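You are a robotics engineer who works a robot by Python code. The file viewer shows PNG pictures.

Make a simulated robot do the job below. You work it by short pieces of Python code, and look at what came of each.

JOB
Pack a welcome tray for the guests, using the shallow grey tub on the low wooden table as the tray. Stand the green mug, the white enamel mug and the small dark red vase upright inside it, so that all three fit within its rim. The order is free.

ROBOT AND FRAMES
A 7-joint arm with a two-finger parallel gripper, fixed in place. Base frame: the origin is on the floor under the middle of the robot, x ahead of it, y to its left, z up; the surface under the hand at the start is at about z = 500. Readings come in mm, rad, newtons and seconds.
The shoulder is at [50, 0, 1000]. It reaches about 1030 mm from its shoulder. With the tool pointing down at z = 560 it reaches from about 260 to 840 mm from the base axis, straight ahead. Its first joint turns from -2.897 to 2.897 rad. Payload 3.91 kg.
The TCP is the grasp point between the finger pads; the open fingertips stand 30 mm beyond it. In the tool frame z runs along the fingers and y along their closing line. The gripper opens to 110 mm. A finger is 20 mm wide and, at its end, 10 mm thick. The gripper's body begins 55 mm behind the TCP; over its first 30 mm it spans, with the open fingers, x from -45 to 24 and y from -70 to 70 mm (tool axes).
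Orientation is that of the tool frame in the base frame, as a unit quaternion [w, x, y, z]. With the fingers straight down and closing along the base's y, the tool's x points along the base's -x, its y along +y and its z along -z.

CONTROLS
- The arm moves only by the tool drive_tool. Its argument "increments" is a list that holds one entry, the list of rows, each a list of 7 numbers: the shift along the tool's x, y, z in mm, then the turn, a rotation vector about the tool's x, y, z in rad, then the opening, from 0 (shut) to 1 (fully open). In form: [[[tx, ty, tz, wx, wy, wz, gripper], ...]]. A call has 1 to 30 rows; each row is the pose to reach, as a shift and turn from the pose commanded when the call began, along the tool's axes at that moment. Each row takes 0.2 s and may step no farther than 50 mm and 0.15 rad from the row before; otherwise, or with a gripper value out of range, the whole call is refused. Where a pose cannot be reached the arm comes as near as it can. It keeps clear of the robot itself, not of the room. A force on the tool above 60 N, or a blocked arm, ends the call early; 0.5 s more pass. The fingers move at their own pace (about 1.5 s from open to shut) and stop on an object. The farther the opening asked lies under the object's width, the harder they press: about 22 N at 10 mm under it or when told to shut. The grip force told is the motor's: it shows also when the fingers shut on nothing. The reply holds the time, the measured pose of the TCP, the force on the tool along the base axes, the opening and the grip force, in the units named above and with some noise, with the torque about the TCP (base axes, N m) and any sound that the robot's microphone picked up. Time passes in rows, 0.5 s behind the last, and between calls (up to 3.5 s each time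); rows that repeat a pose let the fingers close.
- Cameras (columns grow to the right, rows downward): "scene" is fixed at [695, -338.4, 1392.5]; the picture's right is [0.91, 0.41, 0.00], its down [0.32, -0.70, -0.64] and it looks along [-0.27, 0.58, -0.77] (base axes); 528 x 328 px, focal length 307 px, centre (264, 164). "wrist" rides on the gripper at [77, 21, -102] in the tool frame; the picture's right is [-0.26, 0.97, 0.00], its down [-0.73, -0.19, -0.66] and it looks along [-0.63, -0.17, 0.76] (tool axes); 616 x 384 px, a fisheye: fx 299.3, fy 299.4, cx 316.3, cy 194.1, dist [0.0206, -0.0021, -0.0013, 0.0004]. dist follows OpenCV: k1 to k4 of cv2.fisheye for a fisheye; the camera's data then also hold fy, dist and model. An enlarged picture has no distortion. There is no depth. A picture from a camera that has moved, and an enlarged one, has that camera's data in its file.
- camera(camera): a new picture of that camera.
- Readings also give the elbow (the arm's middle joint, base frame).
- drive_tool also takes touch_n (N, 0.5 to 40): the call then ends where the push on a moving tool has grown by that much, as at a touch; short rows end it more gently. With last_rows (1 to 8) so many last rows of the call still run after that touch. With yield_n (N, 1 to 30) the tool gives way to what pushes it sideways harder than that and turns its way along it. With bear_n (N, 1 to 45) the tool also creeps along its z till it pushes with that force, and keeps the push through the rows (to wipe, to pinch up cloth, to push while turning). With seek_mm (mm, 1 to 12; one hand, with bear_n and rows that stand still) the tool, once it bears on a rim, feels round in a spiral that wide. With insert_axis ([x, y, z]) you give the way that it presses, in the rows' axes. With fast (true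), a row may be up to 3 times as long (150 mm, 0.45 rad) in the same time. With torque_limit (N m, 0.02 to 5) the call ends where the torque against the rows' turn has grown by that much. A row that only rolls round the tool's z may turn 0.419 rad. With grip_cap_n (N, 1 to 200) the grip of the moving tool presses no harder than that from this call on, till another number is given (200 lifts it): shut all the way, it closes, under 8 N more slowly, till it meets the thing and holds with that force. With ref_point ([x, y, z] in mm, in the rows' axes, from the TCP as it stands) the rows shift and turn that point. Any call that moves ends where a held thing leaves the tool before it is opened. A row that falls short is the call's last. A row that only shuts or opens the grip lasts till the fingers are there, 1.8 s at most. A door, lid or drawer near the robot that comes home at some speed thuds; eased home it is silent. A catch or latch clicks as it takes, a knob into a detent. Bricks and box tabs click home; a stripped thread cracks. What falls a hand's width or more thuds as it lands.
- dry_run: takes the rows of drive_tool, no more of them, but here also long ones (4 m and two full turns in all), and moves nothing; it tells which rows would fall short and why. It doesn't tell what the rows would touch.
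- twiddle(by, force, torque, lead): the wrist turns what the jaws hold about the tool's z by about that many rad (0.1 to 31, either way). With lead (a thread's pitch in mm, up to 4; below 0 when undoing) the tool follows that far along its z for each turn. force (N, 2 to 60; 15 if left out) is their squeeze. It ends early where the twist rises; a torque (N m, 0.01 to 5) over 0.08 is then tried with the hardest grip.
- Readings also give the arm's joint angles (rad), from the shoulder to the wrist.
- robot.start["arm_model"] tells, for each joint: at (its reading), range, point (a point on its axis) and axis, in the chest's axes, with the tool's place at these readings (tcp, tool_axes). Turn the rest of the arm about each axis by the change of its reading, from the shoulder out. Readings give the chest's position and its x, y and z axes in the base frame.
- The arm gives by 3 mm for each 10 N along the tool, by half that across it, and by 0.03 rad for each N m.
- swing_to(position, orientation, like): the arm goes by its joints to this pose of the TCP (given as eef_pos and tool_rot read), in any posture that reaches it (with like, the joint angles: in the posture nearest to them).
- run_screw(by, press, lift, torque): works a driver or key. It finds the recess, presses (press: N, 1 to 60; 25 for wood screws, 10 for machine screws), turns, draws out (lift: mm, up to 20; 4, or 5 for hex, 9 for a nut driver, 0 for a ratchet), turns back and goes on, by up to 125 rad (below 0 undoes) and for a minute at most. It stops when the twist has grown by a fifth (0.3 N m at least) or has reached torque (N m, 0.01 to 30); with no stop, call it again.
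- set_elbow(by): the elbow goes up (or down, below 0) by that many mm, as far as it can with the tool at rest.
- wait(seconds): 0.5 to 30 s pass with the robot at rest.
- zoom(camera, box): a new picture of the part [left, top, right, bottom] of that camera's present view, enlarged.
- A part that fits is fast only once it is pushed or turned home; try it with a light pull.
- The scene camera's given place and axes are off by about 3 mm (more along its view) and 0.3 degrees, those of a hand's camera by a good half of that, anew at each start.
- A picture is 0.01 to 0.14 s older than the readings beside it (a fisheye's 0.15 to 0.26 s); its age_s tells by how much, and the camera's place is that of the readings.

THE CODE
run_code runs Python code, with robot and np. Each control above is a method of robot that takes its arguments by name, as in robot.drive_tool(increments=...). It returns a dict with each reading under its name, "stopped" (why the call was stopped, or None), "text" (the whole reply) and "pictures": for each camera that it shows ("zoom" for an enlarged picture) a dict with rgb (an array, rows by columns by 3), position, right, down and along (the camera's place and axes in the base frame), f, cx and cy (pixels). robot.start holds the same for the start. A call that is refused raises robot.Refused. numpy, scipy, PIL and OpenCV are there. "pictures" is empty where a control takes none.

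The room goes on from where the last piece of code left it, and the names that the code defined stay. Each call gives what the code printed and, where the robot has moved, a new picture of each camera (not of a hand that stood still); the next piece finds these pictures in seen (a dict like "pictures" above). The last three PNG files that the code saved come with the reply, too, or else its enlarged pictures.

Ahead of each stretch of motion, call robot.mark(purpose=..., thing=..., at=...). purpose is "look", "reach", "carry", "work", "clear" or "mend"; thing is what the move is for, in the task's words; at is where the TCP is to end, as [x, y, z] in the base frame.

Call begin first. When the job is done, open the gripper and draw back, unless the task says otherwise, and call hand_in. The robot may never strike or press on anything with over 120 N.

Request:
begin()

```text
The code runs in /workdir/runs/start0.
t: 0.0
eef_pos: [346.5, 505.3, 916.6]
tool_rot: [-0.001, 0.0, 1.0, 0.0]
contact_force: [0.3, 0.3, 0.9]
wrist_torque: [0.04, 0.0, -0.01]
width: 110.1
finger_force: 0.0
joint angles: [-1.035, 0.534, 0.005, 1.712, -0.003, 0.895, 1.042]
elbow: [174.7, 215.4, 1341.5]
chest position: [0.6, -0.2, 999.4]
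chest axes: [[1.0, 0.0004, 0.0], [-0.0004, 1.0, -0.0001], [0.0, 0.0001, 1.0]]
at 0 s; pictures: scene, wrist
```

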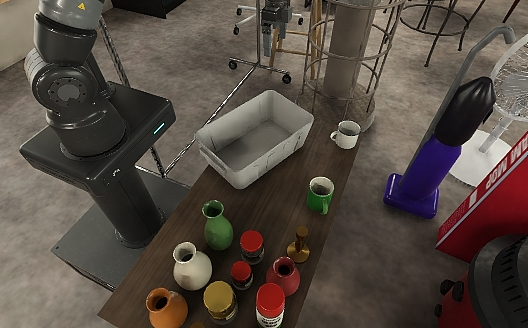

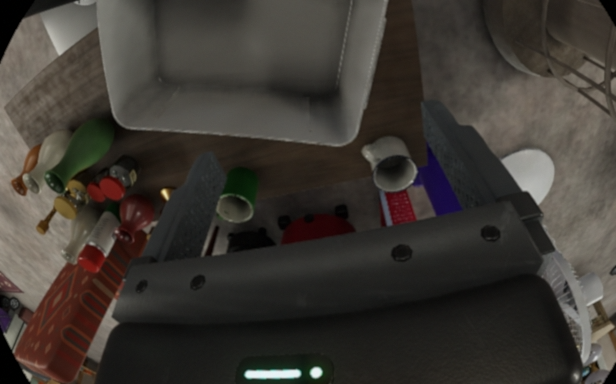

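```python
import cv2, json
from PIL import Image
print(robot.start.keys())
print(robot.start['arm_model'])
for k,p in robot.start['pictures'].items():
    print(k,{a:b for a,b in p.items() if a!='rgb'})
Z={}
def zoom(cam,box,name):
    r=robot.zoom(camera=cam,box=box)
    p=r['pictures']['zoom']; Z[name]=p
    Image.fromarray(p['rgb']).save(name+'.png')
    print(name,p['rgb'].shape,{a:b for a,b in p.items() if a!='rgb'})
    return p
zoom('scene',[180,75,330,200],'s_tub')
zoom('scene',[280,110,390,225],'s_mugs')
zoom('scene',[210,215,330,328],'s_vase')
```

```text
dict_keys(['stopped', 'text', 't', 'eef_pos', 'tool_rot', 'contact_force', 'wrist_torque', 'width', 'finger_force', 'joint angles', 'elbow', 'chest position', 'chest axes', 'pictures', 'arm_model'])
{'at': [-1.03463, 0.53494, 0.00593, 1.71147, -0.00401, 0.89535, 1.04196], 'range': [[-2.86234, 2.86234], [-1.46608, 2.05949], [-2.56563, 2.56563], [0.03491, 2.56563], [-2.86234, 2.86234], [-2.00713, 2.00713], [-3.00197, 3.00197]], 'point': [[50.0, -0.1, -179.8], [50.0, -0.1, 0.2], [82.8, 55.1, 108.6], [176.5, 213.3, 341.4], [239.5, 320.9, 292.3], [346.5, 504.2, 122.2], [346.5, 504.2, 52.2]], 'axis': [[0.0, 0.0001, -1.0], [-0.8597, 0.5108, 0.0], [0.2603, 0.4382, 0.8604], [-0.8623, 0.5064, 0.003], [0.3935, 0.6739, -0.6253], [-0.8636, 0.5043, 0.0], [0.0001, 0.0, -1.0]], 'slides': [False, False, False, False, False, False, False], 'tcp': [346.5, 504.2, -82.8], 'tool_axes': [[-1.0, -0.0003, -0.0001], [-0.0003, 1.0, 0.0], [0.0001, 0.0, -1.0]]}
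scene {'position': array([ 695. , -338.4, 1392.5]), 'right': array([0.9102, 0.4142, 0.    ]), 'down': array([ 0.318 , -0.6989, -0.6407]), 'along': array([-0.2654,  0.5831, -0.7678]), 'f': 306.7, 'cx': 264.0, 'cy': 164.0, 'age_s': 0.068}
wrist {'position': array([ 267.7,  525.4, 1019.5]), 'right': array([ 2.569e-01,  9.665e-01, -1.000e-04]), 'down': array([ 0.73  , -0.194 ,  0.6553]), 'along': array([ 0.6333, -0.1684, -0.7553]), 'f': 299.3, 'cx': 316.3, 'cy': 194.1, 'fy': 299.4, 'dist': array([ 0.0206, -0.0021, -0.0013,  0.0004]), 'model': 'fisheye', 'age_s': 0.204}
s_tub (328, 528, 3) {'position': array([ 695. , -338.4, 1392.5]), 'right': array([0.9102, 0.4142, 0.    ]), 'down': array([ 0.318 , -0.6989, -0.6407]), 'along': array([-0.2654,  0.5831, -0.7678]), 'f': 804.8, 'cx': 287.6, 'cy': 233.5, 'age_s': 0.068}
s_mugs (328, 528, 3) {'position': array([ 695. , -338.4, 1392.5]), 'right': array([0.9102, 0.4142, 0.    ]), 'down': array([ 0.318 , -0.6989, -0.6407]), 'along': array([-0.2654,  0.5831, -0.7678]), 'f': 874.8, 'cx': 61.5, 'cy': 154.0, 'age_s': 0.068}
s_vase (328, 528, 3) {'position': array([ 695. , -338.4, 1392.5]), 'right': array([0.9102, 0.4142, 0.    ]), 'down': array([ 0.318 , -0.6989, -0.6407]), 'along': array([-0.2654,  0.5831, -0.7678]), 'f': 890.3, 'cx': 246.6, 'cy': -148.0, 'age_s': 0.068}
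at 0 s; pictures: s_tub.png, s_mugs.png, s_vase.png
```

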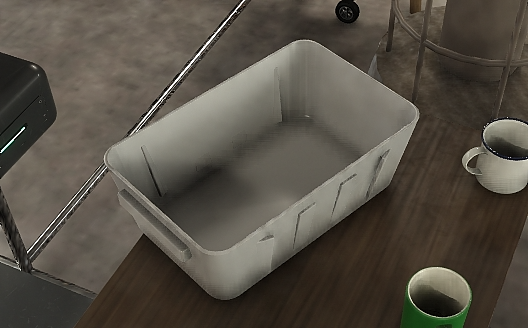

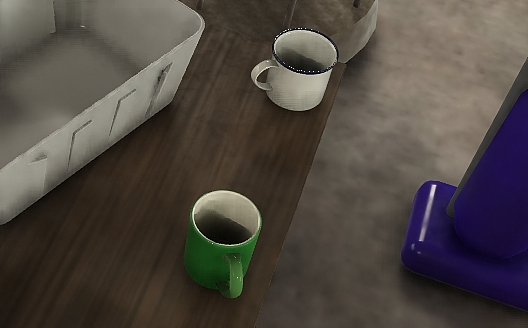

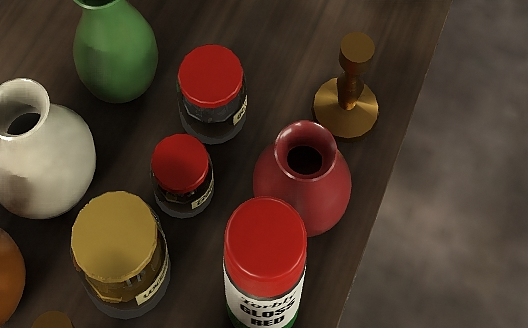

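```python
zoom('wrist',[340,125,440,205],'w_white')
zoom('wrist',[195,155,285,235],'w_green')
zoom('wrist',[40,140,200,280],'w_vase')
```

```text
w_white (616, 616, 3) {'position': array([ 267.7,  525.4, 1019.5]), 'right': array([ 2.569e-01,  9.665e-01, -1.000e-04]), 'down': array([ 0.73  , -0.194 ,  0.6553]), 'along': array([ 0.6333, -0.1684, -0.7553]), 'f': 1685.5, 'cx': -134.2, 'cy': 484.8, 'age_s': 0.204}
w_green (616, 616, 3) {'position': array([ 267.7,  525.4, 1019.5]), 'right': array([ 2.569e-01,  9.665e-01, -1.000e-04]), 'down': array([ 0.73  , -0.194 ,  0.6553]), 'along': array([ 0.6333, -0.1684, -0.7553]), 'f': 1893.9, 'cx': 814.7, 'cy': 301.9, 'age_s': 0.204}
w_vase (616, 616, 3) {'position': array([ 267.7,  525.4, 1019.5]), 'right': array([ 2.569e-01,  9.665e-01, -1.000e-04]), 'down': array([ 0.73  , -0.194 ,  0.6553]), 'along': array([ 0.6333, -0.1684, -0.7553]), 'f': 661.9, 'cx': 886.1, 'cy': 254.8, 'age_s': 0.204}
at 0 s; pictures: w_white.png, w_green.png, w_vase.png
```

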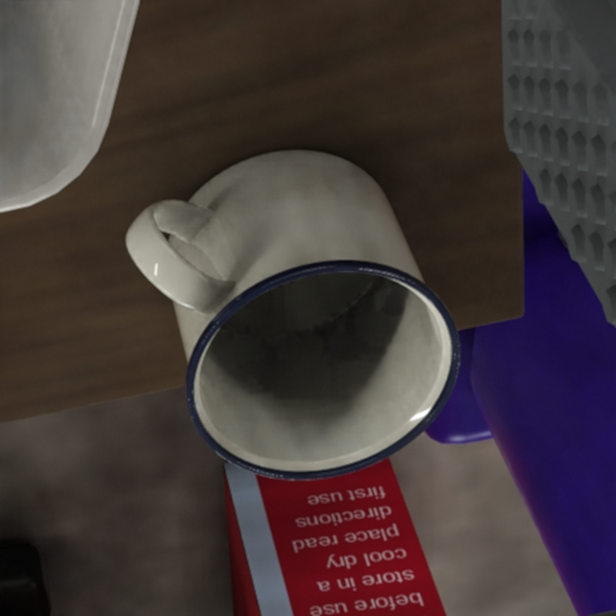

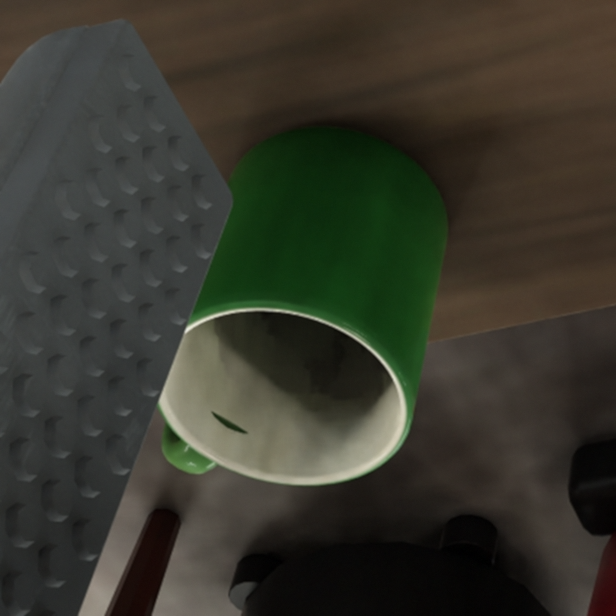

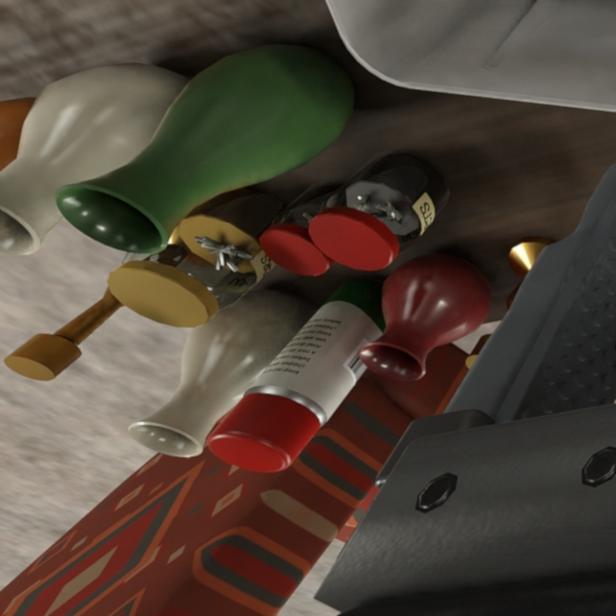

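```python
zoom('scene',[302,107,390,162],'s_white')
zoom('scene',[276,168,364,223],'s_green')
zoom('scene',[240,248,328,303],'s_red')
```

```text
s_white (328, 528, 3) {'position': array([ 695. , -338.4, 1392.5]), 'right': array([0.9102, 0.4142, 0.    ]), 'down': array([ 0.318 , -0.6989, -0.6407]), 'along': array([-0.2654,  0.5831, -0.7678]), 'f': 1829.1, 'cx': -225.0, 'cy': 339.9, 'age_s': 0.068}
s_green (328, 528, 3) {'position': array([ 695. , -338.4, 1392.5]), 'right': array([0.9102, 0.4142, 0.    ]), 'down': array([ 0.318 , -0.6989, -0.6407]), 'along': array([-0.2654,  0.5831, -0.7678]), 'f': 1829.1, 'cx': -70.0, 'cy': -23.9, 'age_s': 0.068}
s_red (328, 528, 3) {'position': array([ 695. , -338.4, 1392.5]), 'right': array([0.9102, 0.4142, 0.    ]), 'down': array([ 0.318 , -0.6989, -0.6407]), 'along': array([-0.2654,  0.5831, -0.7678]), 'f': 1829.1, 'cx': 144.7, 'cy': -500.9, 'age_s': 0.068}
at 0 s; pictures: s_white.png, s_green.png, s_red.png
```

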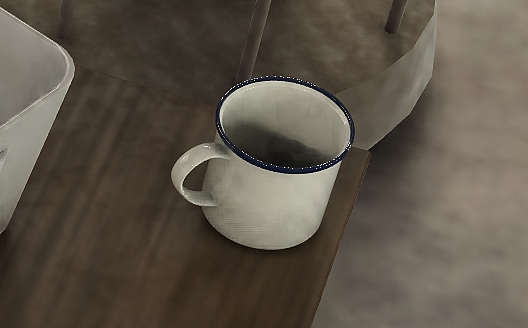

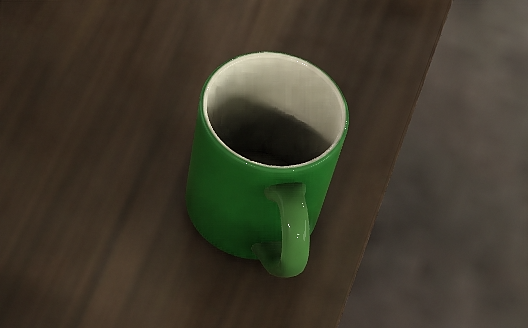

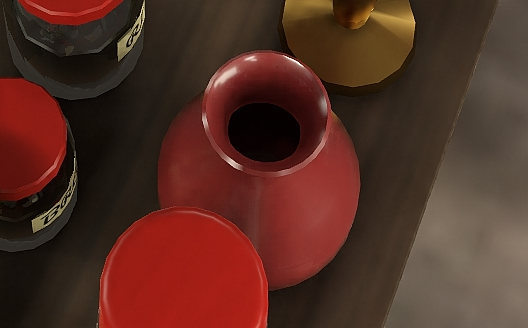

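```python
from scipy.optimize import least_squares
from scipy.spatial.transform import Rotation as R, Slerp
def ray(p,u,v):
    if p.get('model')=='fisheye':
        K=np.array([[p['f'],0,p['cx']],[0,p['fy'],p['cy']],[0,0,1]])
        x,y=cv2.fisheye.undistortPoints(np.array([[[u,v]]],float),K,np.array(p['dist']))[0,0]
    else:
        x=(u-p['cx'])/p['f']; y=(v-p['cy'])/p['f']
    d=p['along']+x*p['right']+y*p['down']
    return np.array(p['position']),d/np.linalg.norm(d)
def atz(p,u,v,z):
    o,d=ray(p,u,v); return o+d*(z-o[2])/d[2]
def proj(p,P):
    P=np.atleast_2d(P)-p['position']
    c=np.stack([P@p['right'],P@p['down'],P@p['along']],1)
    if p.get('model')=='fisheye':
        r=np.hypot(c[:,0],c[:,1]); th=np.arctan2(r,c[:,2]); k=p['dist']
        td=th*(1+k[0]*th**2+k[1]*th**4+k[2]*th**6+k[3]*th**8)
        return np.stack([p['cx']+p['f']*td*c[:,0]/r,p['cy']+p['fy']*td*c[:,1]/r],1)
    return np.stack([p['cx']+p['f']*c[:,0]/c[:,2],p['cy']+p['f']*c[:,1]/c[:,2]],1)
def tri(*obs):
    A=np.zeros((3,3));b=np.zeros(3);rs=[]
    for p,u,v in obs:
        o,d=ray(p,u,v);M=np.eye(3)-np.outer(d,d);A+=M;b+=M@o;rs.append((o,M))
    X=np.linalg.solve(A,b)
    return X.round(1),[round(float(np.linalg.norm(M@(X-o))),1) for o,M in rs]
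def fitcircle(obs,x0):
    def res(x):
        return [np.linalg.norm(atz(p,u,v,x[2])[:2]-x[:2])-x[3] for p,pts in obs for u,v in pts]
    s=least_squares(res,x0); return s.x.round(1),np.round(np.std(s.fun),2)
print('white',fitcircle([(Z['s_white'],[(216,117),(240,82),(275,76),(320,88),(354,130),(335,163),(295,174),(245,160)]),(Z['w_white'],[(187,390),(215,320),(270,277),(340,261),(410,276),(460,350),(425,428),(360,468),(295,479),(220,455)])],[640,500,580,40]))
print('green',fitcircle([(Z['s_green'],[(200,100),(222,65),(265,52),(315,67),(348,115),(330,155),(285,171),(230,153)]),(Z['w_green'],[(200,316),(260,304),(340,321),(395,368),(411,415),(380,466),(310,486),(220,465),(165,418)])],[640,200,600,40]))
print('red',fitcircle([(Z['s_red'],[(202,110),(220,68),(265,50),(310,67),(332,112),(315,157),(268,177),(222,158)]),(Z['w_vase'],[(359,353),(378,342),(408,352),(424,372),(405,381),(372,371)])],[660,-60,630,25]))
print('table corner',tri((Z['s_white'],370,151),(Z['w_white'],524,317)))
print('can top',tri((Z['s_vase'],265,234),(Z['w_vase'],248,452)))
print('jar1 top',tri((Z['s_vase'],211,73),(Z['w_vase'],351,242)))
print('jar2 top',tri((Z['s_vase'],179,161),(Z['w_vase'],294,252)))
print('gold jar top',tri((Z['s_vase'],113,233),(Z['w_vase'],160,297)))
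zoom('wrist',[90,0,400,160],'w_tub')
zoom('scene',[130,190,350,328],'s_all')
zoom('wrist',[95,180,185,275],'w_red')
```

```text
white (array([635.1, 585.3, 573.3,  45. ]), np.float64(1.01))
green (array([623.8, 260. , 591.8,  39.3]), np.float64(1.19))
red (array([616. , -42.8, 618.8,  27.8]), np.float64(1.72))
table corner (array([691.8, 672.2, 494.1]), [0.8, 0.8])
can top (array([ 619.2, -144.4,  695.2]), [2.4, 2.4])
jar1 top (array([ 4.996e+02, -1.000e-01,  5.918e+02]), [3.1, 3.1])
jar2 top (array([506.7, -83.2, 571.6]), [2.7, 2.7])
gold jar top (array([ 494.6, -174. ,  616.5]), [2.5, 2.5])
w_tub (616, 616, 3) {'position': array([ 267.7,  525.4, 1019.5]), 'right': array([ 2.569e-01,  9.665e-01, -1.000e-04]), 'down': array([ 0.73  , -0.194 ,  0.6553]), 'along': array([ 0.6333, -0.1684, -0.7553]), 'f': 421.0, 'cx': 475.5, 'cy': 536.4, 'age_s': 0.204}
s_all (328, 528, 3) {'position': array([ 695. , -338.4, 1392.5]), 'right': array([0.9102, 0.4142, 0.    ]), 'down': array([ 0.318 , -0.6989, -0.6407]), 'along': array([-0.2654,  0.5831, -0.7678]), 'f': 729.0, 'cx': 321.0, 'cy': -61.8, 'age_s': 0.068}
w_red (616, 616, 3) {'position': array([ 267.7,  525.4, 1019.5]), 'right': array([ 2.569e-01,  9.665e-01, -1.000e-04]), 'down': array([ 0.73  , -0.194 ,  0.6553]), 'along': array([ 0.6333, -0.1684, -0.7553]), 'f': 1343.8, 'cx': 1243.8, 'cy': 119.0, 'age_s': 0.204}
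at 0 s; pictures: w_tub.png, s_all.png, w_red.png
```

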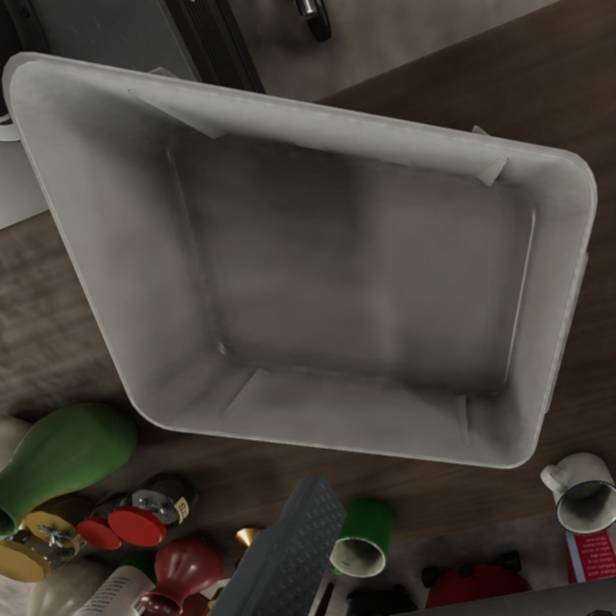

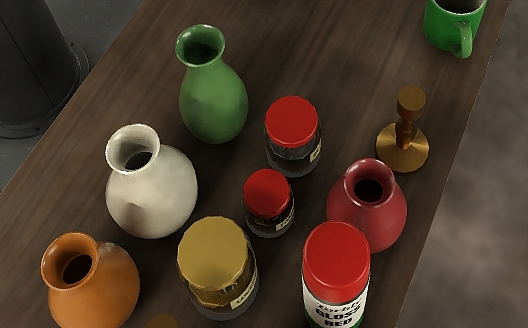

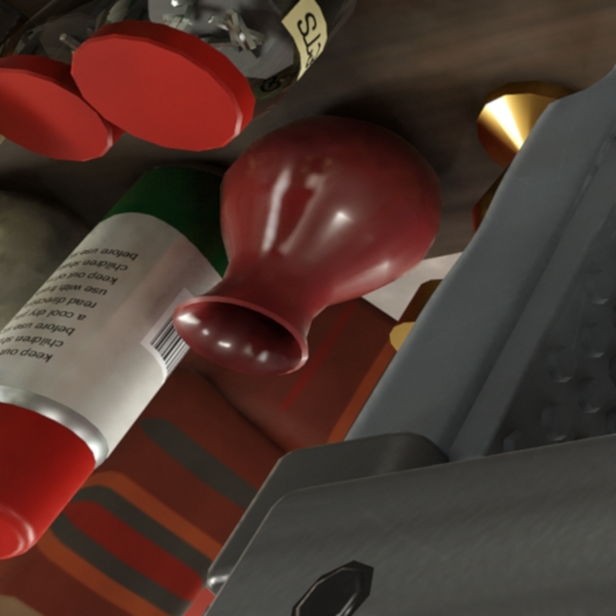

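```python
sp=[(104,156),(115,142),(200,93),(280,48),(303,40),(325,47),(370,77),(412,103),(419,115),(410,130),(330,183),(270,222),(228,250),(210,255),(192,246),(150,208),(110,171)]
wp=[(4,75),(25,53),(100,66),(300,102),(450,129),(560,148),(588,165),(597,200),(575,300),(548,410),(533,455),(505,469),(400,458),(250,441),(165,430),(133,408),(90,305),(45,200),(12,120)]
def sd(P,x):
    c,s=np.cos(x[3]),np.sin(x[3]);d=P[:2]-x[:2]
    q=np.abs([c*d[0]+s*d[1],-s*d[0]+c*d[1]])-(x[4:6]-x[6])
    return np.linalg.norm(np.maximum(q,0))+min(max(q),0)-x[6]
s=least_squares(lambda x:[sd(atz(Z['s_tub'],u,v,x[2]),x) for u,v in sp]+[sd(atz(Z['w_tub'],u,v,x[2]),x) for u,v in wp],[380,370,620,0,120,180,25])
tub=s.x;print(tub.round(2),np.std(s.fun))
for uv in [(168,143),(222,355),(505,392),(534,205)]:
    print('floor',atz(Z['w_tub'],*uv,500).round())
print('floor corner',tri((Z['s_tub'],308,117),(Z['w_tub'],533,212)))
print('white handle',tri((Z['s_white'],178,175),(Z['w_white'],142,232)), tri((Z['s_white'],222,152),(Z['w_white'],215,297)))
print('green handle',tri((Z['s_green'],296,235),(Z['w_green'],188,463)), atz(Z['s_green'],287,192,580),atz(Z['s_green'],295,250,555))
print('candle base',atz(Z['s_vase'],346,107,500), 'top', [atz(Z['s_vase'],357,46,z).round() for z in (600,620,640,660)])
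print('green vase top',tri((Z['s_all'],200,44),(Z['w_vase'],111,219)))
print('white vase top',tri((Z['s_all'],132,149),(Z['w_vase'],5,230)))
print('red',fitcircle([(Z['s_red'],[(202,110),(220,68),(265,50),(310,67),(332,112),(315,157),(268,177),(222,158)]),(Z['w_red'],[(174,315),(190,298),(220,295),(270,310),(300,335),(308,358),(275,375),(230,367),(190,345)])],[660,-60,630,25]))
def draw(p,circs,name,pts=[],sc=2):
    im=cv2.resize(p['rgb'],None,fx=sc,fy=sc,interpolation=cv2.INTER_CUBIC)
    a=np.linspace(0,2*np.pi,80)
    for x,y,z,r in circs:
        q=proj(p,np.stack([x+r*np.cos(a),y+r*np.sin(a),0*a+z],1))*sc
        cv2.polylines(im,[q.round().astype(np.int32)],True,(0,255,255),1,cv2.LINE_AA)
    for P in pts:
        q=proj(p,np.array(P,float))*sc
        if len(q)>1: cv2.polylines(im,[q.round().astype(np.int32)],False,(255,255,0),1,cv2.LINE_AA)
        else: cv2.circle(im,tuple(int(v) for v in q[0].round()),3,(255,255,0),-1)
    Image.fromarray(im).save(name+'.png')
cs=[(616,-43,619,28),(616,-43,600,21),(616,-43,540,47),(616,-43,497,30)]
draw(Z['s_red'],cs,'d1');draw(Z['w_red'],cs,'d2',sc=1)
draw(Z['s_mugs'],[(635,585,573,45),(635,585,496,41),(624,260,592,39),(624,260,496,39)],'d3')
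```

```text
[ 3.2842e+02  3.8605e+02  6.3328e+02 -4.0000e-01  1.2666e+02  1.9685e+02
  3.4590e+01] 2.0226559019984918
floor [178. 262. 500.]
floor [350. 192. 500.]
floor [480. 507. 500.]
floor [306. 574. 500.]
floor corner (array([313.5, 573. , 505.2]), [3.0, 3.0])
white handle (array([582.5, 537. , 547.6]), [1.9, 1.9]) (array([604.5, 555.9, 560.7]), [1.5, 1.5])
green handle (array([658.2, 203. , 572.5]), [0.4, 0.4]) [646.62765787 221.72736168 580.        ] [659.94937883 205.64979997 555.        ]
candle base [626.79751383  64.23455512 500.        ] top [array([622.,  83., 600.]), array([624.,  72., 620.]), array([626.,  61., 640.]), array([628.,  51., 660.])]
green vase top (array([391.1,  -3.9, 693.6]), [3.2, 3.2])
white vase top (array([ 385.4, -129.8,  667.5]), [1.8, 1.8])
red (array([615.6, -42.7, 618. ,  28.1]), np.float64(1.64))
at 0 s; pictures: d1.png, d2.png, d3.png
```

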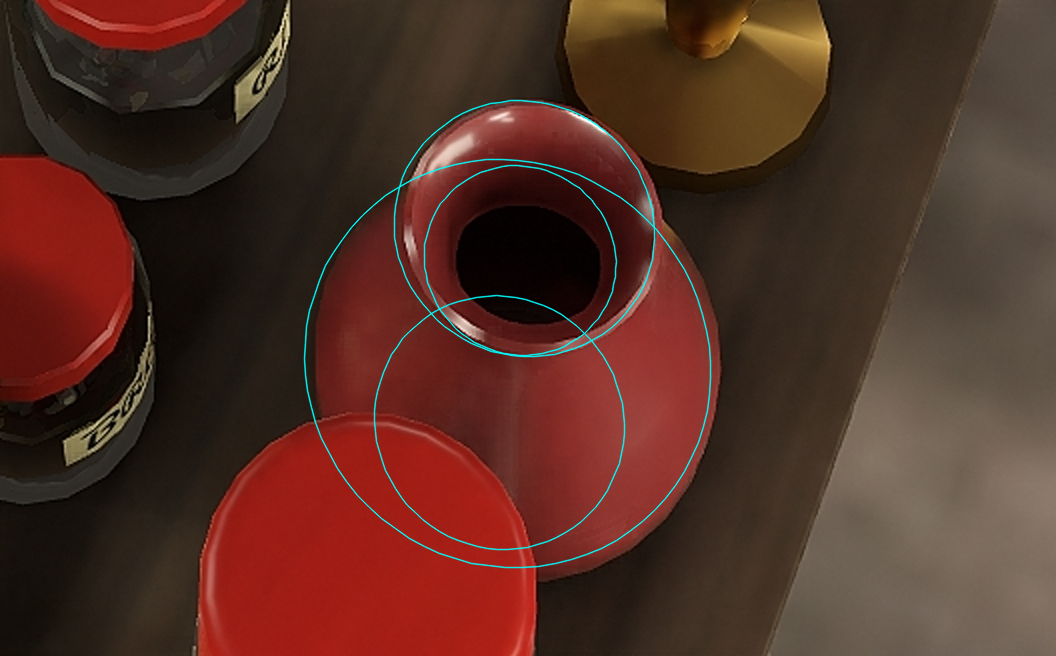

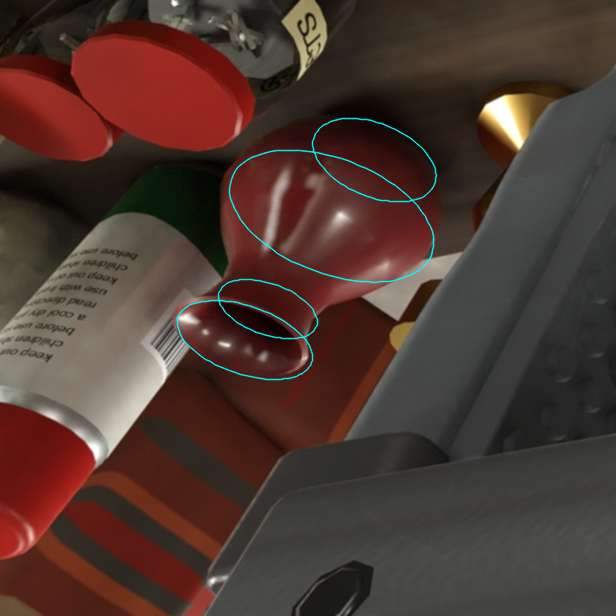

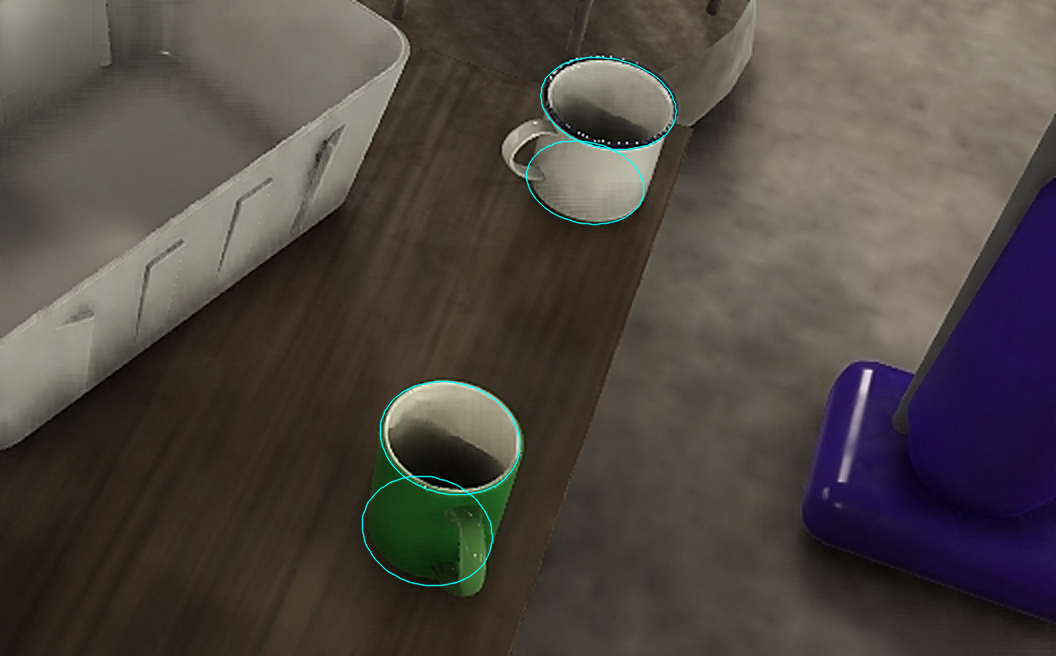

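```python
from scipy.interpolate import PchipInterpolator, CubicSpline
R0=R.from_quat([0,1,0,0])
def ori(psi,lean=0):
    # lean>0: fingers point toward the camera's side (camera raised)
    return R.from_euler('z',psi,degrees=True)*R0*R.from_euler('y',lean,degrees=True)
def q2R(q): return R.from_quat([q[1],q[2],q[3],q[0]])
def T(a,b):
    c,s=np.cos(tub[3]),np.sin(tub[3]); return np.array([tub[0]+c*a-s*b,tub[1]+s*a+c*b])
cmd={'p':np.array(robot.start['eef_pos'],float),'R':q2R(robot.start['tool_rot']),'g':1.0}
cmd['p']=np.array([346.5,504.6,917.0]);cmd['R']=ori(0)
def rel(poses):
    Ri=cmd['R'].inv()
    return [[*map(float,Ri.apply(np.array(p)-cmd['p'])),*map(float,(Ri*r).as_rotvec()),float(g)] for p,r,g in poses]
W=np.array([635,585,558.]);Rw=ori(-105,22)
print(Rw.as_matrix().round(2))
pre=W-Rw.apply([0,0,110])
print(pre,T(-3,105),T(22,-3),T(-20,-107))
seq=[(pre,Rw,1),(W,Rw,1),(W+[-10,-10,170],Rw,1),([*T(-3,105),730],ori(-108,22),1),([*T(-3,105),562],ori(-108,22),1)]
print(robot.dry_run(increments=[rel(seq)])['text'])
print(robot.dry_run(increments=[rel([(W,ori(-105,0),1)])])['text'])
print('table near edge',atz(Z['w_tub'],312,103,496),atz(Z['w_tub'],558,0,496))
sc=robot.start['pictures']['scene']
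print('cage foot',atz(sc,340,135,0),atz(sc,305,110,0))
```

```text
[[ 0.24  0.97  0.1 ]
 [ 0.9  -0.26  0.36]
 [ 0.37  0.   -0.93]]
[624.33491471 545.19735984 659.990224  ] [366.30555838 484.02511635] [347.54246575 374.7687831 ] [268.5532068  295.14028964]
every row is in reach
would fall short: row 1 (row 1: the arm is stretched; short by 50.0 mm and 0.192 rad; no clear posture reaches the last pose from here)
table near edge [187.89657913 399.44147003 496.        ] [186.56757356 613.68166368 496.        ]
cage foot [ 557.32554422 1141.9248289     0.        ] [ 270.41497745 1280.58268915    0.        ]
at 0 s; pictures: scene, wrist
```

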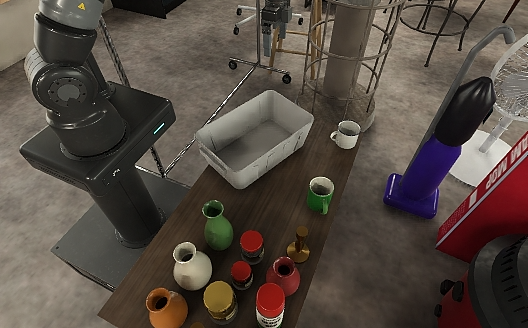

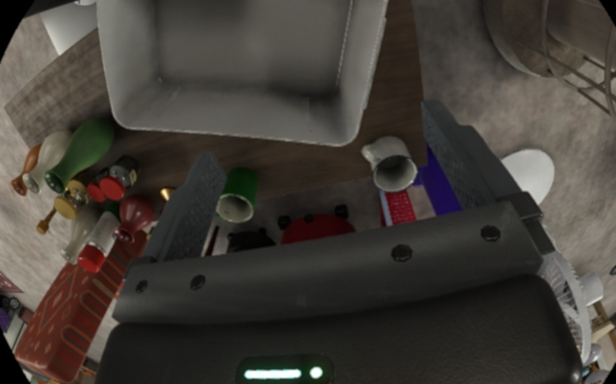

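```python
cmd['psi']=0.;cmd['lean']=0.
def path(wps,vmax=44,wmax=0.135,nmin=3,tail=0):
    # wps: (xyz,psi,lean,grip); smooth curve with eased ends
    K=np.array([[*cmd['p'],cmd['psi'],cmd['lean'],cmd['g']]]+[[*w[0],w[1],w[2],w[3]] for w in wps],float)
    def cost(D): return np.maximum(np.linalg.norm(D[:,:3],axis=1)/vmax,np.radians(np.linalg.norm(D[:,3:5],axis=1))/wmax)+1e-9
    s=np.r_[0,np.cumsum(cost(np.diff(K,axis=0)))]
    f=PchipInterpolator(s,K);u=np.linspace(0,s[-1],800);L=np.r_[0,np.cumsum(cost(np.diff(f(u),axis=0)))]
    n=nmin
    while True:
        i=np.arange(n);w=np.minimum(1,np.minimum((i+.7)/2.4,(n-1-i+.6)/2.6))
        if w.sum()>=L[-1]:break
        n+=1
    X=f(np.interp(np.cumsum(w)/w.sum()*L[-1],L,u))
    return np.vstack([X]+[X[-1:]]*tail)
def rows(X): return rel([(x[:3],ori(x[3],x[4]),min(1,max(0,x[5]))) for x in X])
last=None
def run(X,**kw):
    global last
    r=robot.drive_tool(increments=[rows(X)],**kw);last=r
    x=X[-1];cmd.update(p=np.array(x[:3]),psi=x[3],lean=x[4],g=min(1,max(0,x[5])),R=ori(x[3],x[4]))
    if r['stopped']: cmd['p']=np.array(r['eef_pos'],float)
    print(r['text']);print('rows',len(X),'pos err',(np.array(r['eef_pos'])-x[:3]).round(1),'rot err',(q2R(r['tool_rot'])*cmd['R'].inv()).as_rotvec().round(3))
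    return r
pre=W-Rw.apply([0,0,105])
X=path([(pre+[-35,-22,75],-92,19,1),(pre,-105,22,1)])
print(X.round(0));print(robot.dry_run(increments=[rows(X)])['text'])
robot.mark(purpose='reach',thing='white enamel mug',at=W.tolist())
r=run(X)
```

```text
[[ 352.  505.  917.   -2.    0.    1.]
 [ 365.  505.  916.   -7.    1.    1.]
 [ 384.  505.  912.  -14.    3.    1.]
 [ 403.  505.  905.  -22.    4.    1.]
 [ 422.  506.  896.  -29.    6.    1.]
 [ 441.  507.  885.  -36.    7.    1.]
 [ 460.  508.  871.  -43.    9.    1.]
 [ 480.  510.  855.  -51.   10.    1.]
 [ 499.  512.  837.  -58.   12.    1.]
 [ 518.  514.  817.  -65.   13.    1.]
 [ 537.  516.  796.  -72.   15.    1.]
 [ 556.  519.  773.  -79.   16.    1.]
 [ 575.  522.  749.  -87.   18.    1.]
 [ 595.  526.  723.  -94.   19.    1.]
 [ 612.  537.  687. -100.   21.    1.]
 [ 621.  544.  664. -104.   22.    1.]
 [ 625.  547.  655. -105.   22.    1.]]
every row is in reach
t: 3.9
eef_pos: [625.7, 547.8, 654.7]
tool_rot: [-0.119, 0.778, 0.598, 0.151]
contact_force: [0.6, 0.2, 0.0]
wrist_torque: [0.01, 0.02, 0.0]
width: 110.1
finger_force: 0.0
joint angles: [-0.785, 1.267, -0.162, 1.065, 0.686, 0.581, 2.056]
elbow: [344.9, 284.2, 1087.3]
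joints allow a turn about the tool's z of: [1.047, -5.934]
chest position: [0.7, -0.2, 999.4]
chest axes: [[1.0, 0.0004, -0.0001], [-0.0004, 1.0, -0.0001], [0.0001, 0.0001, 1.0]]
rows 17 pos err [ 0.9  0.8 -0.7] rot err [0.004 0.004 0.003]
at 4 s; pictures: scene, wrist
```

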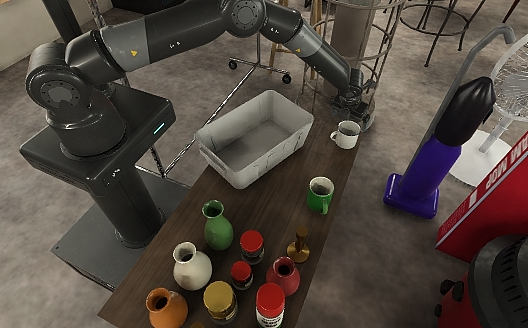

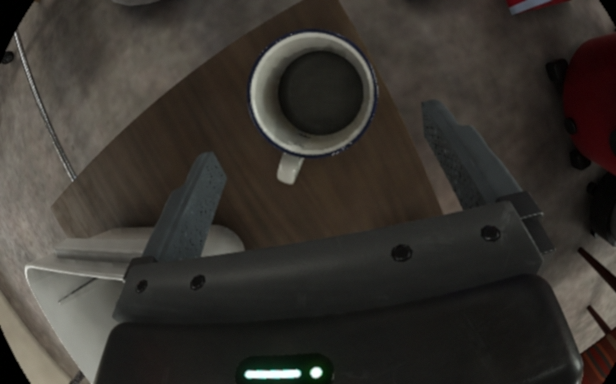

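```python
p=zoom('wrist',[225,10,405,190],'w2_white')
draw(p,[(635,585,573,45),(635,585,498,39)],'d1',sc=1)
p=zoom('scene',[290,55,410,160],'s2')
```

```text
w2_white (616, 616, 3) {'position': array([655.3, 575. , 778.4]), 'right': array([ 0.8716, -0.4798, -0.1007]), 'down': array([-0.4252, -0.8422,  0.3316]), 'along': array([-0.2439, -0.2463, -0.938 ]), 'f': 866.6, 'cx': 312.6, 'cy': 627.8, 'age_s': 0.186}
s2 (328, 528, 3) {'position': array([ 695. , -338.4, 1392.5]), 'right': array([0.9102, 0.4142, 0.    ]), 'down': array([ 0.318 , -0.6989, -0.6407]), 'along': array([-0.2654,  0.5831, -0.7678]), 'f': 958.1, 'cx': -4.6, 'cy': 340.5, 'age_s': 0.117}
at 4 s; pictures: w2_white.png, d1.png, s2.png
```

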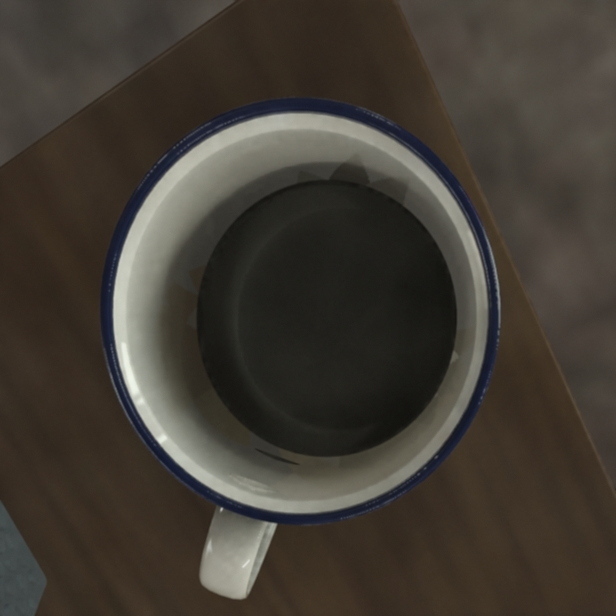

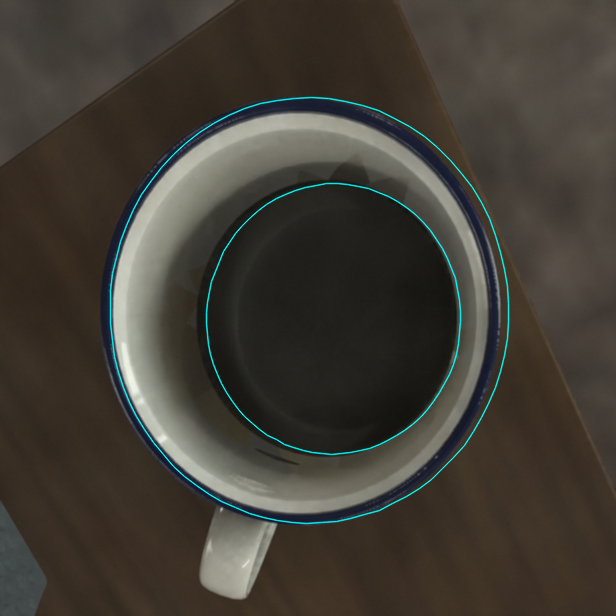

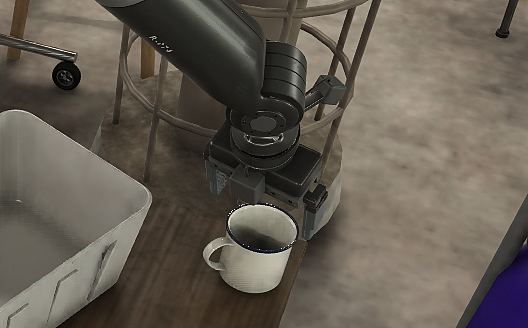

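```python
c,e=fitcircle([(Z['s_white'],[(216,117),(240,82),(275,76),(320,88),(354,130),(335,163),(295,174),(245,160)]),(Z['w2_white'],3*[(100,310),(160,158),(295,97),(440,158),(499,310),(445,455),(305,524),(160,466)])],[640,580,580,40]);print(c,e)
W=np.array([c[0]-.5,c[1]-.5,556.])
X=path([(W,-105,22,1)],vmax=30)
X=np.vstack([X,X[-1],[*W,-105,22,0]])
robot.mark(purpose='reach',thing='white enamel mug',at=W.tolist())
r=run(X)
```

```text
[633.7 585.9 573.4  45.1] 1.06
t: 7.4
eef_pos: [632.0, 586.6, 554.4]
tool_rot: [-0.119, 0.778, 0.598, 0.152]
contact_force: [0.4, -0.4, 0.3]
mean force: [-0.03, -0.02, -0.1]
wrist_torque: [0.02, 0.02, -0.01]
width: 86.4
finger_force: 21.8
joint angles: [-0.805, 1.58, -0.211, 0.66, 0.665, 0.651, 2.187]
elbow: [346.1, 295.3, 959.2]
joints allow a turn about the tool's z of: [0.873, -5.76]
chest position: [0.7, -0.2, 999.4]
chest axes: [[1.0, 0.0004, -0.0001], [-0.0004, 1.0, -0.0001], [0.0001, 0.0001, 1.0]]
rows 8 pos err [-1.2  1.2 -1.6] rot err [0.005 0.002 0.002]
at 7 s; pictures: scene, wrist
```

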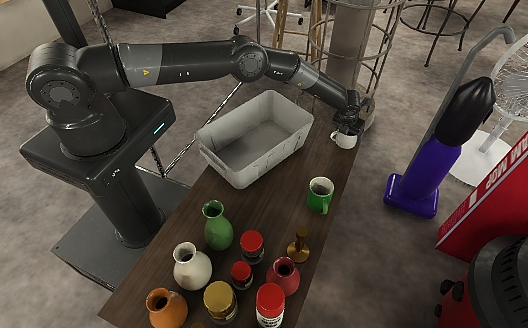

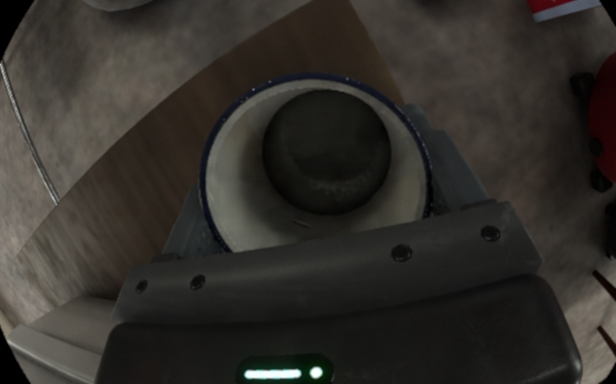

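```python
g0=seen['wrist']
Pw=T(-3,103)
X=path([(W+[-3,-3,85],-105,22,0),(W+[-35,-15,165],-105,22,0),([500,535,742],-106,22,0),([Pw[0]+28,Pw[1]+10,728],-108,22,0),([*Pw,665],-108,22,0),([*Pw,590],-108,22,0)],vmax=36,tail=2)
print(X.round(0));d=robot.dry_run(increments=[rows(X)])['text'];print(d)
assert 'every row' in d
robot.mark(purpose='carry',thing='white enamel mug',at=[*map(float,Pw),560.])
r=run(X)
```

```text
[[ 633.  585.  566. -105.   22.    0.]
 [ 633.  585.  590. -105.   22.    0.]
 [ 631.  583.  625. -105.   22.    0.]
 [ 628.  581.  659. -105.   22.    0.]
 [ 618.  577.  691. -105.   22.    0.]
 [ 600.  571.  720. -105.   22.    0.]
 [ 570.  560.  732. -105.   22.    0.]
 [ 538.  549.  739. -106.   22.    0.]
 [ 506.  537.  742. -106.   22.    0.]
 [ 474.  525.  741. -106.   22.    0.]
 [ 442.  512.  738. -107.   22.    0.]
 [ 411.  499.  733. -108.   22.    0.]
 [ 383.  488.  718. -108.   22.    0.]
 [ 369.  483.  687. -108.   22.    0.]
 [ 366.  482.  653. -108.   22.    0.]
 [ 366.  482.  619. -108.   22.    0.]
 [ 366.  482.  598. -108.   22.    0.]
 [ 366.  482.  590. -108.   22.    0.]
 [ 366.  482.  590. -108.   22.    0.]
 [ 366.  482.  590. -108.   22.    0.]]
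every row is in reach
t: 11.5
eef_pos: [365.3, 481.4, 588.7]
tool_rot: [-0.112, 0.794, 0.577, 0.156]
contact_force: [0.2, 0.1, -1.6]
mean force: [-0.05, -0.15, -1.66]
wrist_torque: [0.0, 0.01, 0.01]
width: 86.4
finger_force: 21.9
joint angles: [-0.616, 1.133, 0.391, 1.881, 0.717, -0.25, 1.883]
elbow: [362.3, 238.9, 1144.5]
joints allow a turn about the tool's z of: [2.269, -6.283]
chest position: [0.7, -0.2, 999.4]
chest axes: [[1.0, 0.0004, -0.0001], [-0.0004, 1.0, -0.0001], [0.0001, 0.0001, 1.0]]
rows 20 pos err [-0.2 -0.8 -1.3] rot err [ 0.002 -0.003 -0.   ]
at 12 s; pictures: scene, wrist
```

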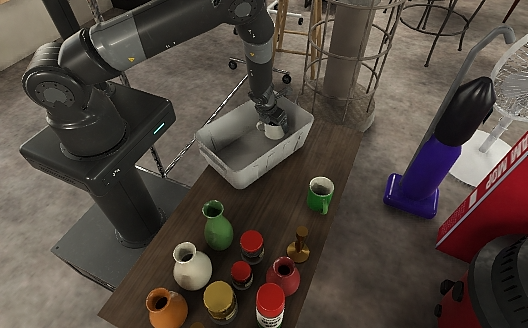

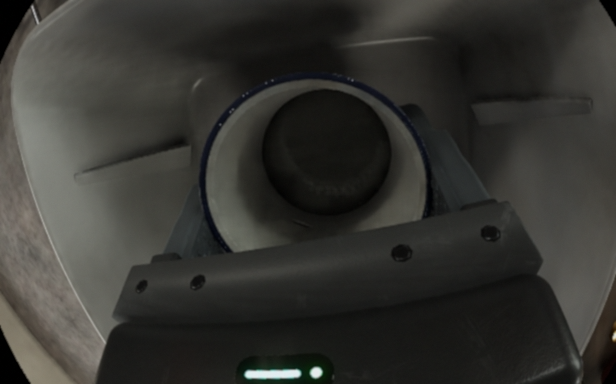

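```python
def lower(z,step=4,touch=3):
    n=int(np.ceil((cmd['p'][2]-z)/step))
    X=np.array([[*cmd['p'][:2],zz,cmd['psi'],cmd['lean'],cmd['g']] for zz in np.linspace(cmd['p'][2],z,n+1)[1:]])
    return run(X,touch_n=touch)
robot.mark(purpose='carry',thing='white enamel mug',at=[*map(float,Pw),558.])
r=lower(550)
p=zoom('scene',[200,75,330,175],'s3')
```

```text
t: 14.1
eef_pos: [365.6, 482.4, 560.6]
tool_rot: [-0.112, 0.794, 0.577, 0.156]
contact_force: [0.7, -0.2, -0.9]
wrist_torque: [0.0, 0.01, 0.0]
width: 86.4
finger_force: 22.2
joint angles: [-0.6, 1.21, 0.407, 1.838, 0.688, -0.279, 1.874]
elbow: [378.4, 241.2, 1115.4]
joints allow a turn about the tool's z of: [2.269, -6.283]
chest position: [0.7, -0.2, 999.4]
chest axes: [[1.0, 0.0004, -0.0001], [-0.0004, 1.0, -0.0001], [0.0001, 0.0001, 1.0]]
stopped in row 10: the force on the tool changed by as much as was asked; the commanded pose now lies on the row's line, as far along as the tool got
rows 11 pos err [ 0.1  0.2 10.6] rot err [ 0.002 -0.003 -0.   ]
s3 (328, 528, 3) {'position': array([ 695. , -338.4, 1392.5]), 'right': array([0.9102, 0.4142, 0.    ]), 'down': array([ 0.318 , -0.6989, -0.6407]), 'along': array([-0.2654,  0.5831, -0.7678]), 'f': 1006.0, 'cx': 260.7, 'cy': 291.9, 'age_s': 0.071}
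at 14 s; pictures: scene, wrist, s3.png
```

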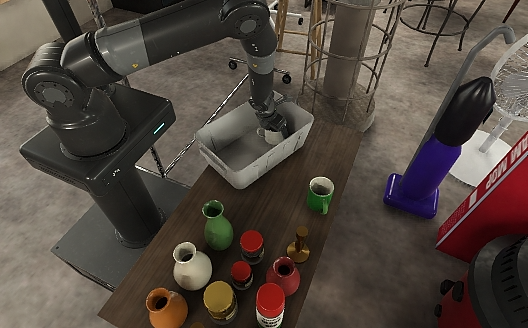

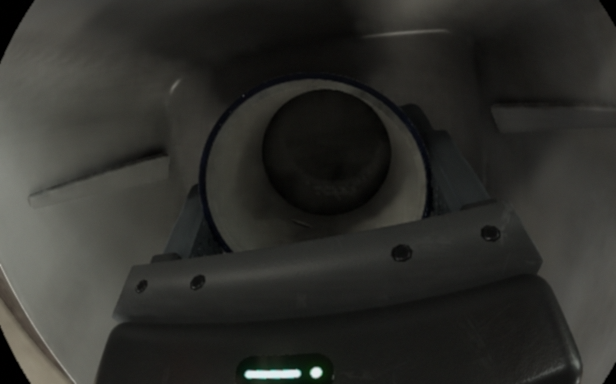

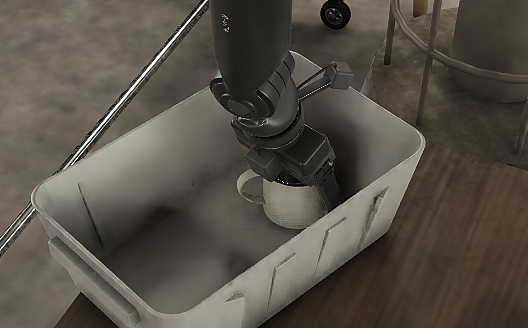

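```python
P=cmd['p'].copy()
G=np.array([623.,260.,570.])
X=np.vstack([[*P,-108,22,1],path([(P+[-3,-10,60],-108,22,1),(P+[10,-25,135],-102,18,1)])]);X[:,5]=1
d=robot.dry_run(increments=[rows(X)])['text'];print(d);assert 'every row' in d
robot.mark(purpose='clear',thing='white enamel mug',at=X[-1,:3].tolist())
r=run(X)
X=path([([500,360,722],-78,8,1),([605,275,705],-61,1,1),([623,260,665],-58,0,1)])
d=robot.dry_run(increments=[rows(X)])['text'];print(d);assert 'every row' in d and not r['stopped']
robot.mark(purpose='reach',thing='green mug',at=G.tolist())
r=run(X)
```

```text
every row is in reach
t: 16.8
eef_pos: [375.2, 456.7, 695.8]
tool_rot: [-0.1, 0.766, 0.623, 0.12]
contact_force: [-0.6, -1.3, 0.1]
wrist_torque: [-0.01, 0.0, 0.0]
width: 109.9
finger_force: 0.1
joint angles: [-0.803, 0.827, 0.117, 1.984, 0.848, 0.084, 1.808]
elbow: [279.3, 245.4, 1255.0]
joints allow a turn about the tool's z of: [1.571, -6.283]
chest position: [0.6, -0.2, 999.4]
chest axes: [[1.0, 0.0004, -0.0001], [-0.0004, 1.0, -0.0001], [0.0001, 0.0001, 1.0]]
rows 7 pos err [-0.4 -0.7  0.2] rot err [0.    0.004 0.005]
every row is in reach
t: 19.3
eef_pos: [622.8, 260.0, 663.0]
tool_rot: [-0.001, 0.486, 0.874, -0.002]
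contact_force: [0.1, -0.4, 0.2]
wrist_torque: [0.01, 0.0, -0.04]
width: 109.9
finger_force: 0.0
joint angles: [-0.541, 1.037, -0.168, 1.539, 0.262, 0.592, 1.25]
elbow: [379.9, 188.8, 1180.1]
joints allow a turn about the tool's z of: [2.269, -5.236]
chest position: [0.7, -0.2, 999.4]
chest axes: [[1.0, 0.0004, -0.0001], [-0.0004, 1.0, -0.0001], [0.0001, 0.0001, 1.0]]
rows 10 pos err [-0.2  0.  -2. ] rot err [-0.003  0.004 -0.003]
at 19 s; pictures: scene, wrist
```

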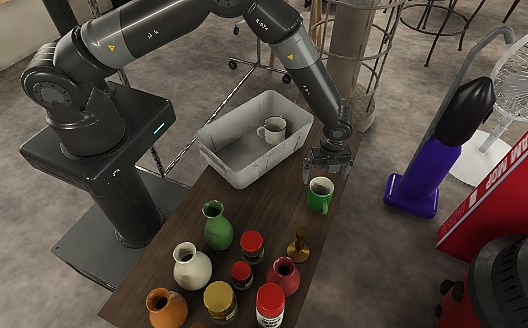

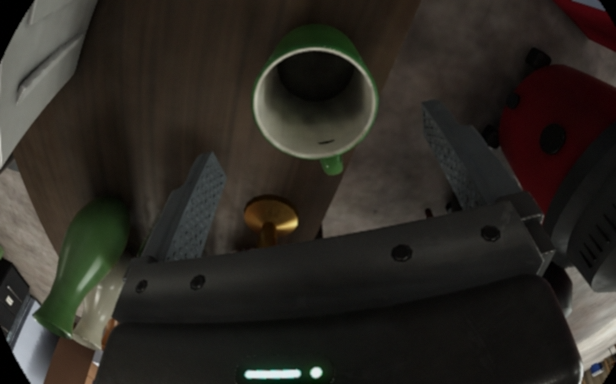

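```python
p=zoom('wrist',[225,10,405,190],'w2_green')
zoom('wrist',[200,170,340,280],'w2_candle')
p2=zoom('scene',[180,75,330,200],'s4')
draw(p,[(623,260,592,39.3),(623,260,496,39)],'d1',sc=1)
def tubline(z,a,b): return [[*T(i*a,j*b),z] for i,j in [(1,1),(1,-1),(-1,-1),(-1,1),(1,1)]]
draw(p2,[(*Pw,579,45),(*T(22,-5),502,40),(*T(-20,-108),502,47)],'d2',pts=[tubline(633,127,197),tubline(502,93,170)])
```

```text
w2_green (616, 616, 3) {'position': array([600.4, 336.9, 766.3]), 'right': array([ 0.956 ,  0.2932, -0.0049]), 'down': array([ 0.2247, -0.7219,  0.6546]), 'along': array([ 0.1885, -0.6268, -0.756 ]), 'f': 866.6, 'cx': 312.6, 'cy': 627.8, 'age_s': 0.207}
w2_candle (616, 616, 3) {'position': array([600.4, 336.9, 766.3]), 'right': array([ 0.956 ,  0.2932, -0.0049]), 'down': array([ 0.2247, -0.7219,  0.6546]), 'along': array([ 0.1885, -0.6268, -0.756 ]), 'f': 1229.9, 'cx': 515.8, 'cy': 169.6, 'age_s': 0.207}
s4 (328, 528, 3) {'position': array([ 695. , -338.4, 1392.5]), 'right': array([0.9102, 0.4142, 0.    ]), 'down': array([ 0.318 , -0.6989, -0.6407]), 'along': array([-0.2654,  0.5831, -0.7678]), 'f': 804.8, 'cx': 287.6, 'cy': 233.5, 'age_s': 0.071}
at 19 s; pictures: s4.png, d1.png, d2.png
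```

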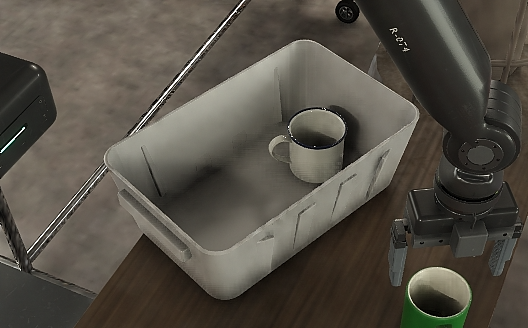

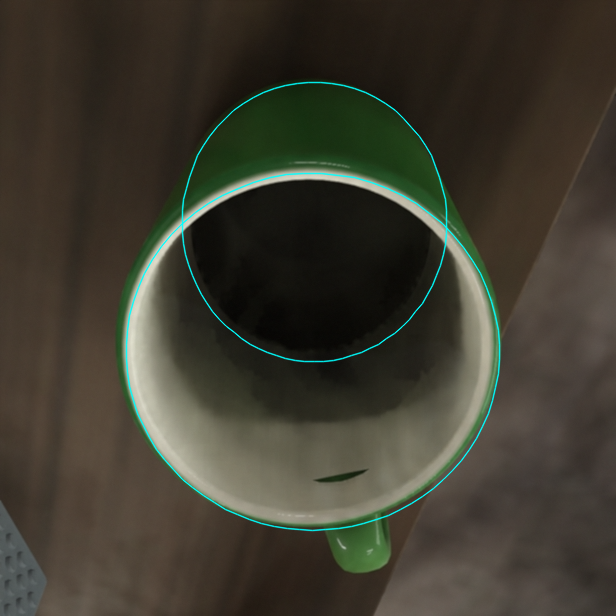

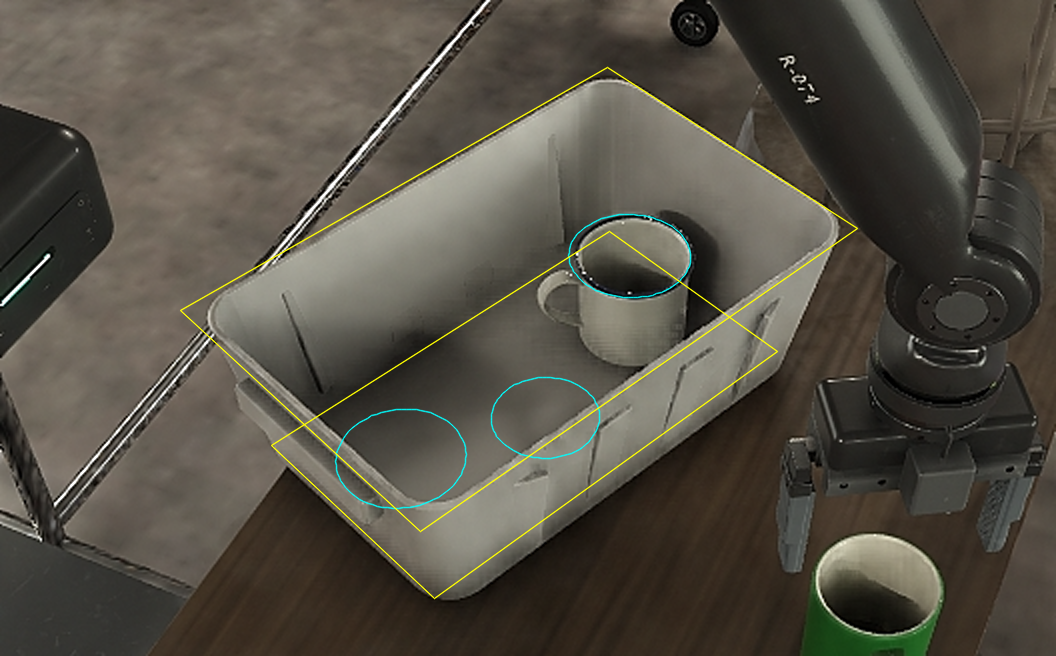

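```python
G=np.array([622.,260.,574.])
X=path([(G,-58,0,1)],vmax=30)
X=np.vstack([X,X[-1],[*G,-58,0,0]])
robot.mark(purpose='reach',thing='green mug',at=G.tolist())
r=run(X)
```

```text
t: 22.9
eef_pos: [621.8, 259.6, 571.9]
tool_rot: [0.002, 0.485, 0.875, 0.001]
contact_force: [-0.3, 0.0, -0.4]
mean force: [-0.1, -0.14, 0.09]
wrist_torque: [-0.01, 0.05, -0.03]
width: 78.3
finger_force: 22.1
joint angles: [-0.524, 1.21, -0.143, 1.456, 0.283, 0.494, 1.237]
elbow: [405.9, 200.7, 1111.6]
joints allow a turn about the tool's z of: [2.269, -5.236]
chest position: [0.7, -0.2, 999.4]
chest axes: [[1.0, 0.0004, -0.0001], [-0.0004, 1.0, -0.0001], [0.0001, 0.0001, 1.0]]
rows 8 pos err [-0.2 -0.4 -2.1] rot err [-0.    -0.004  0.   ]
at 23 s; pictures: scene, wrist
```

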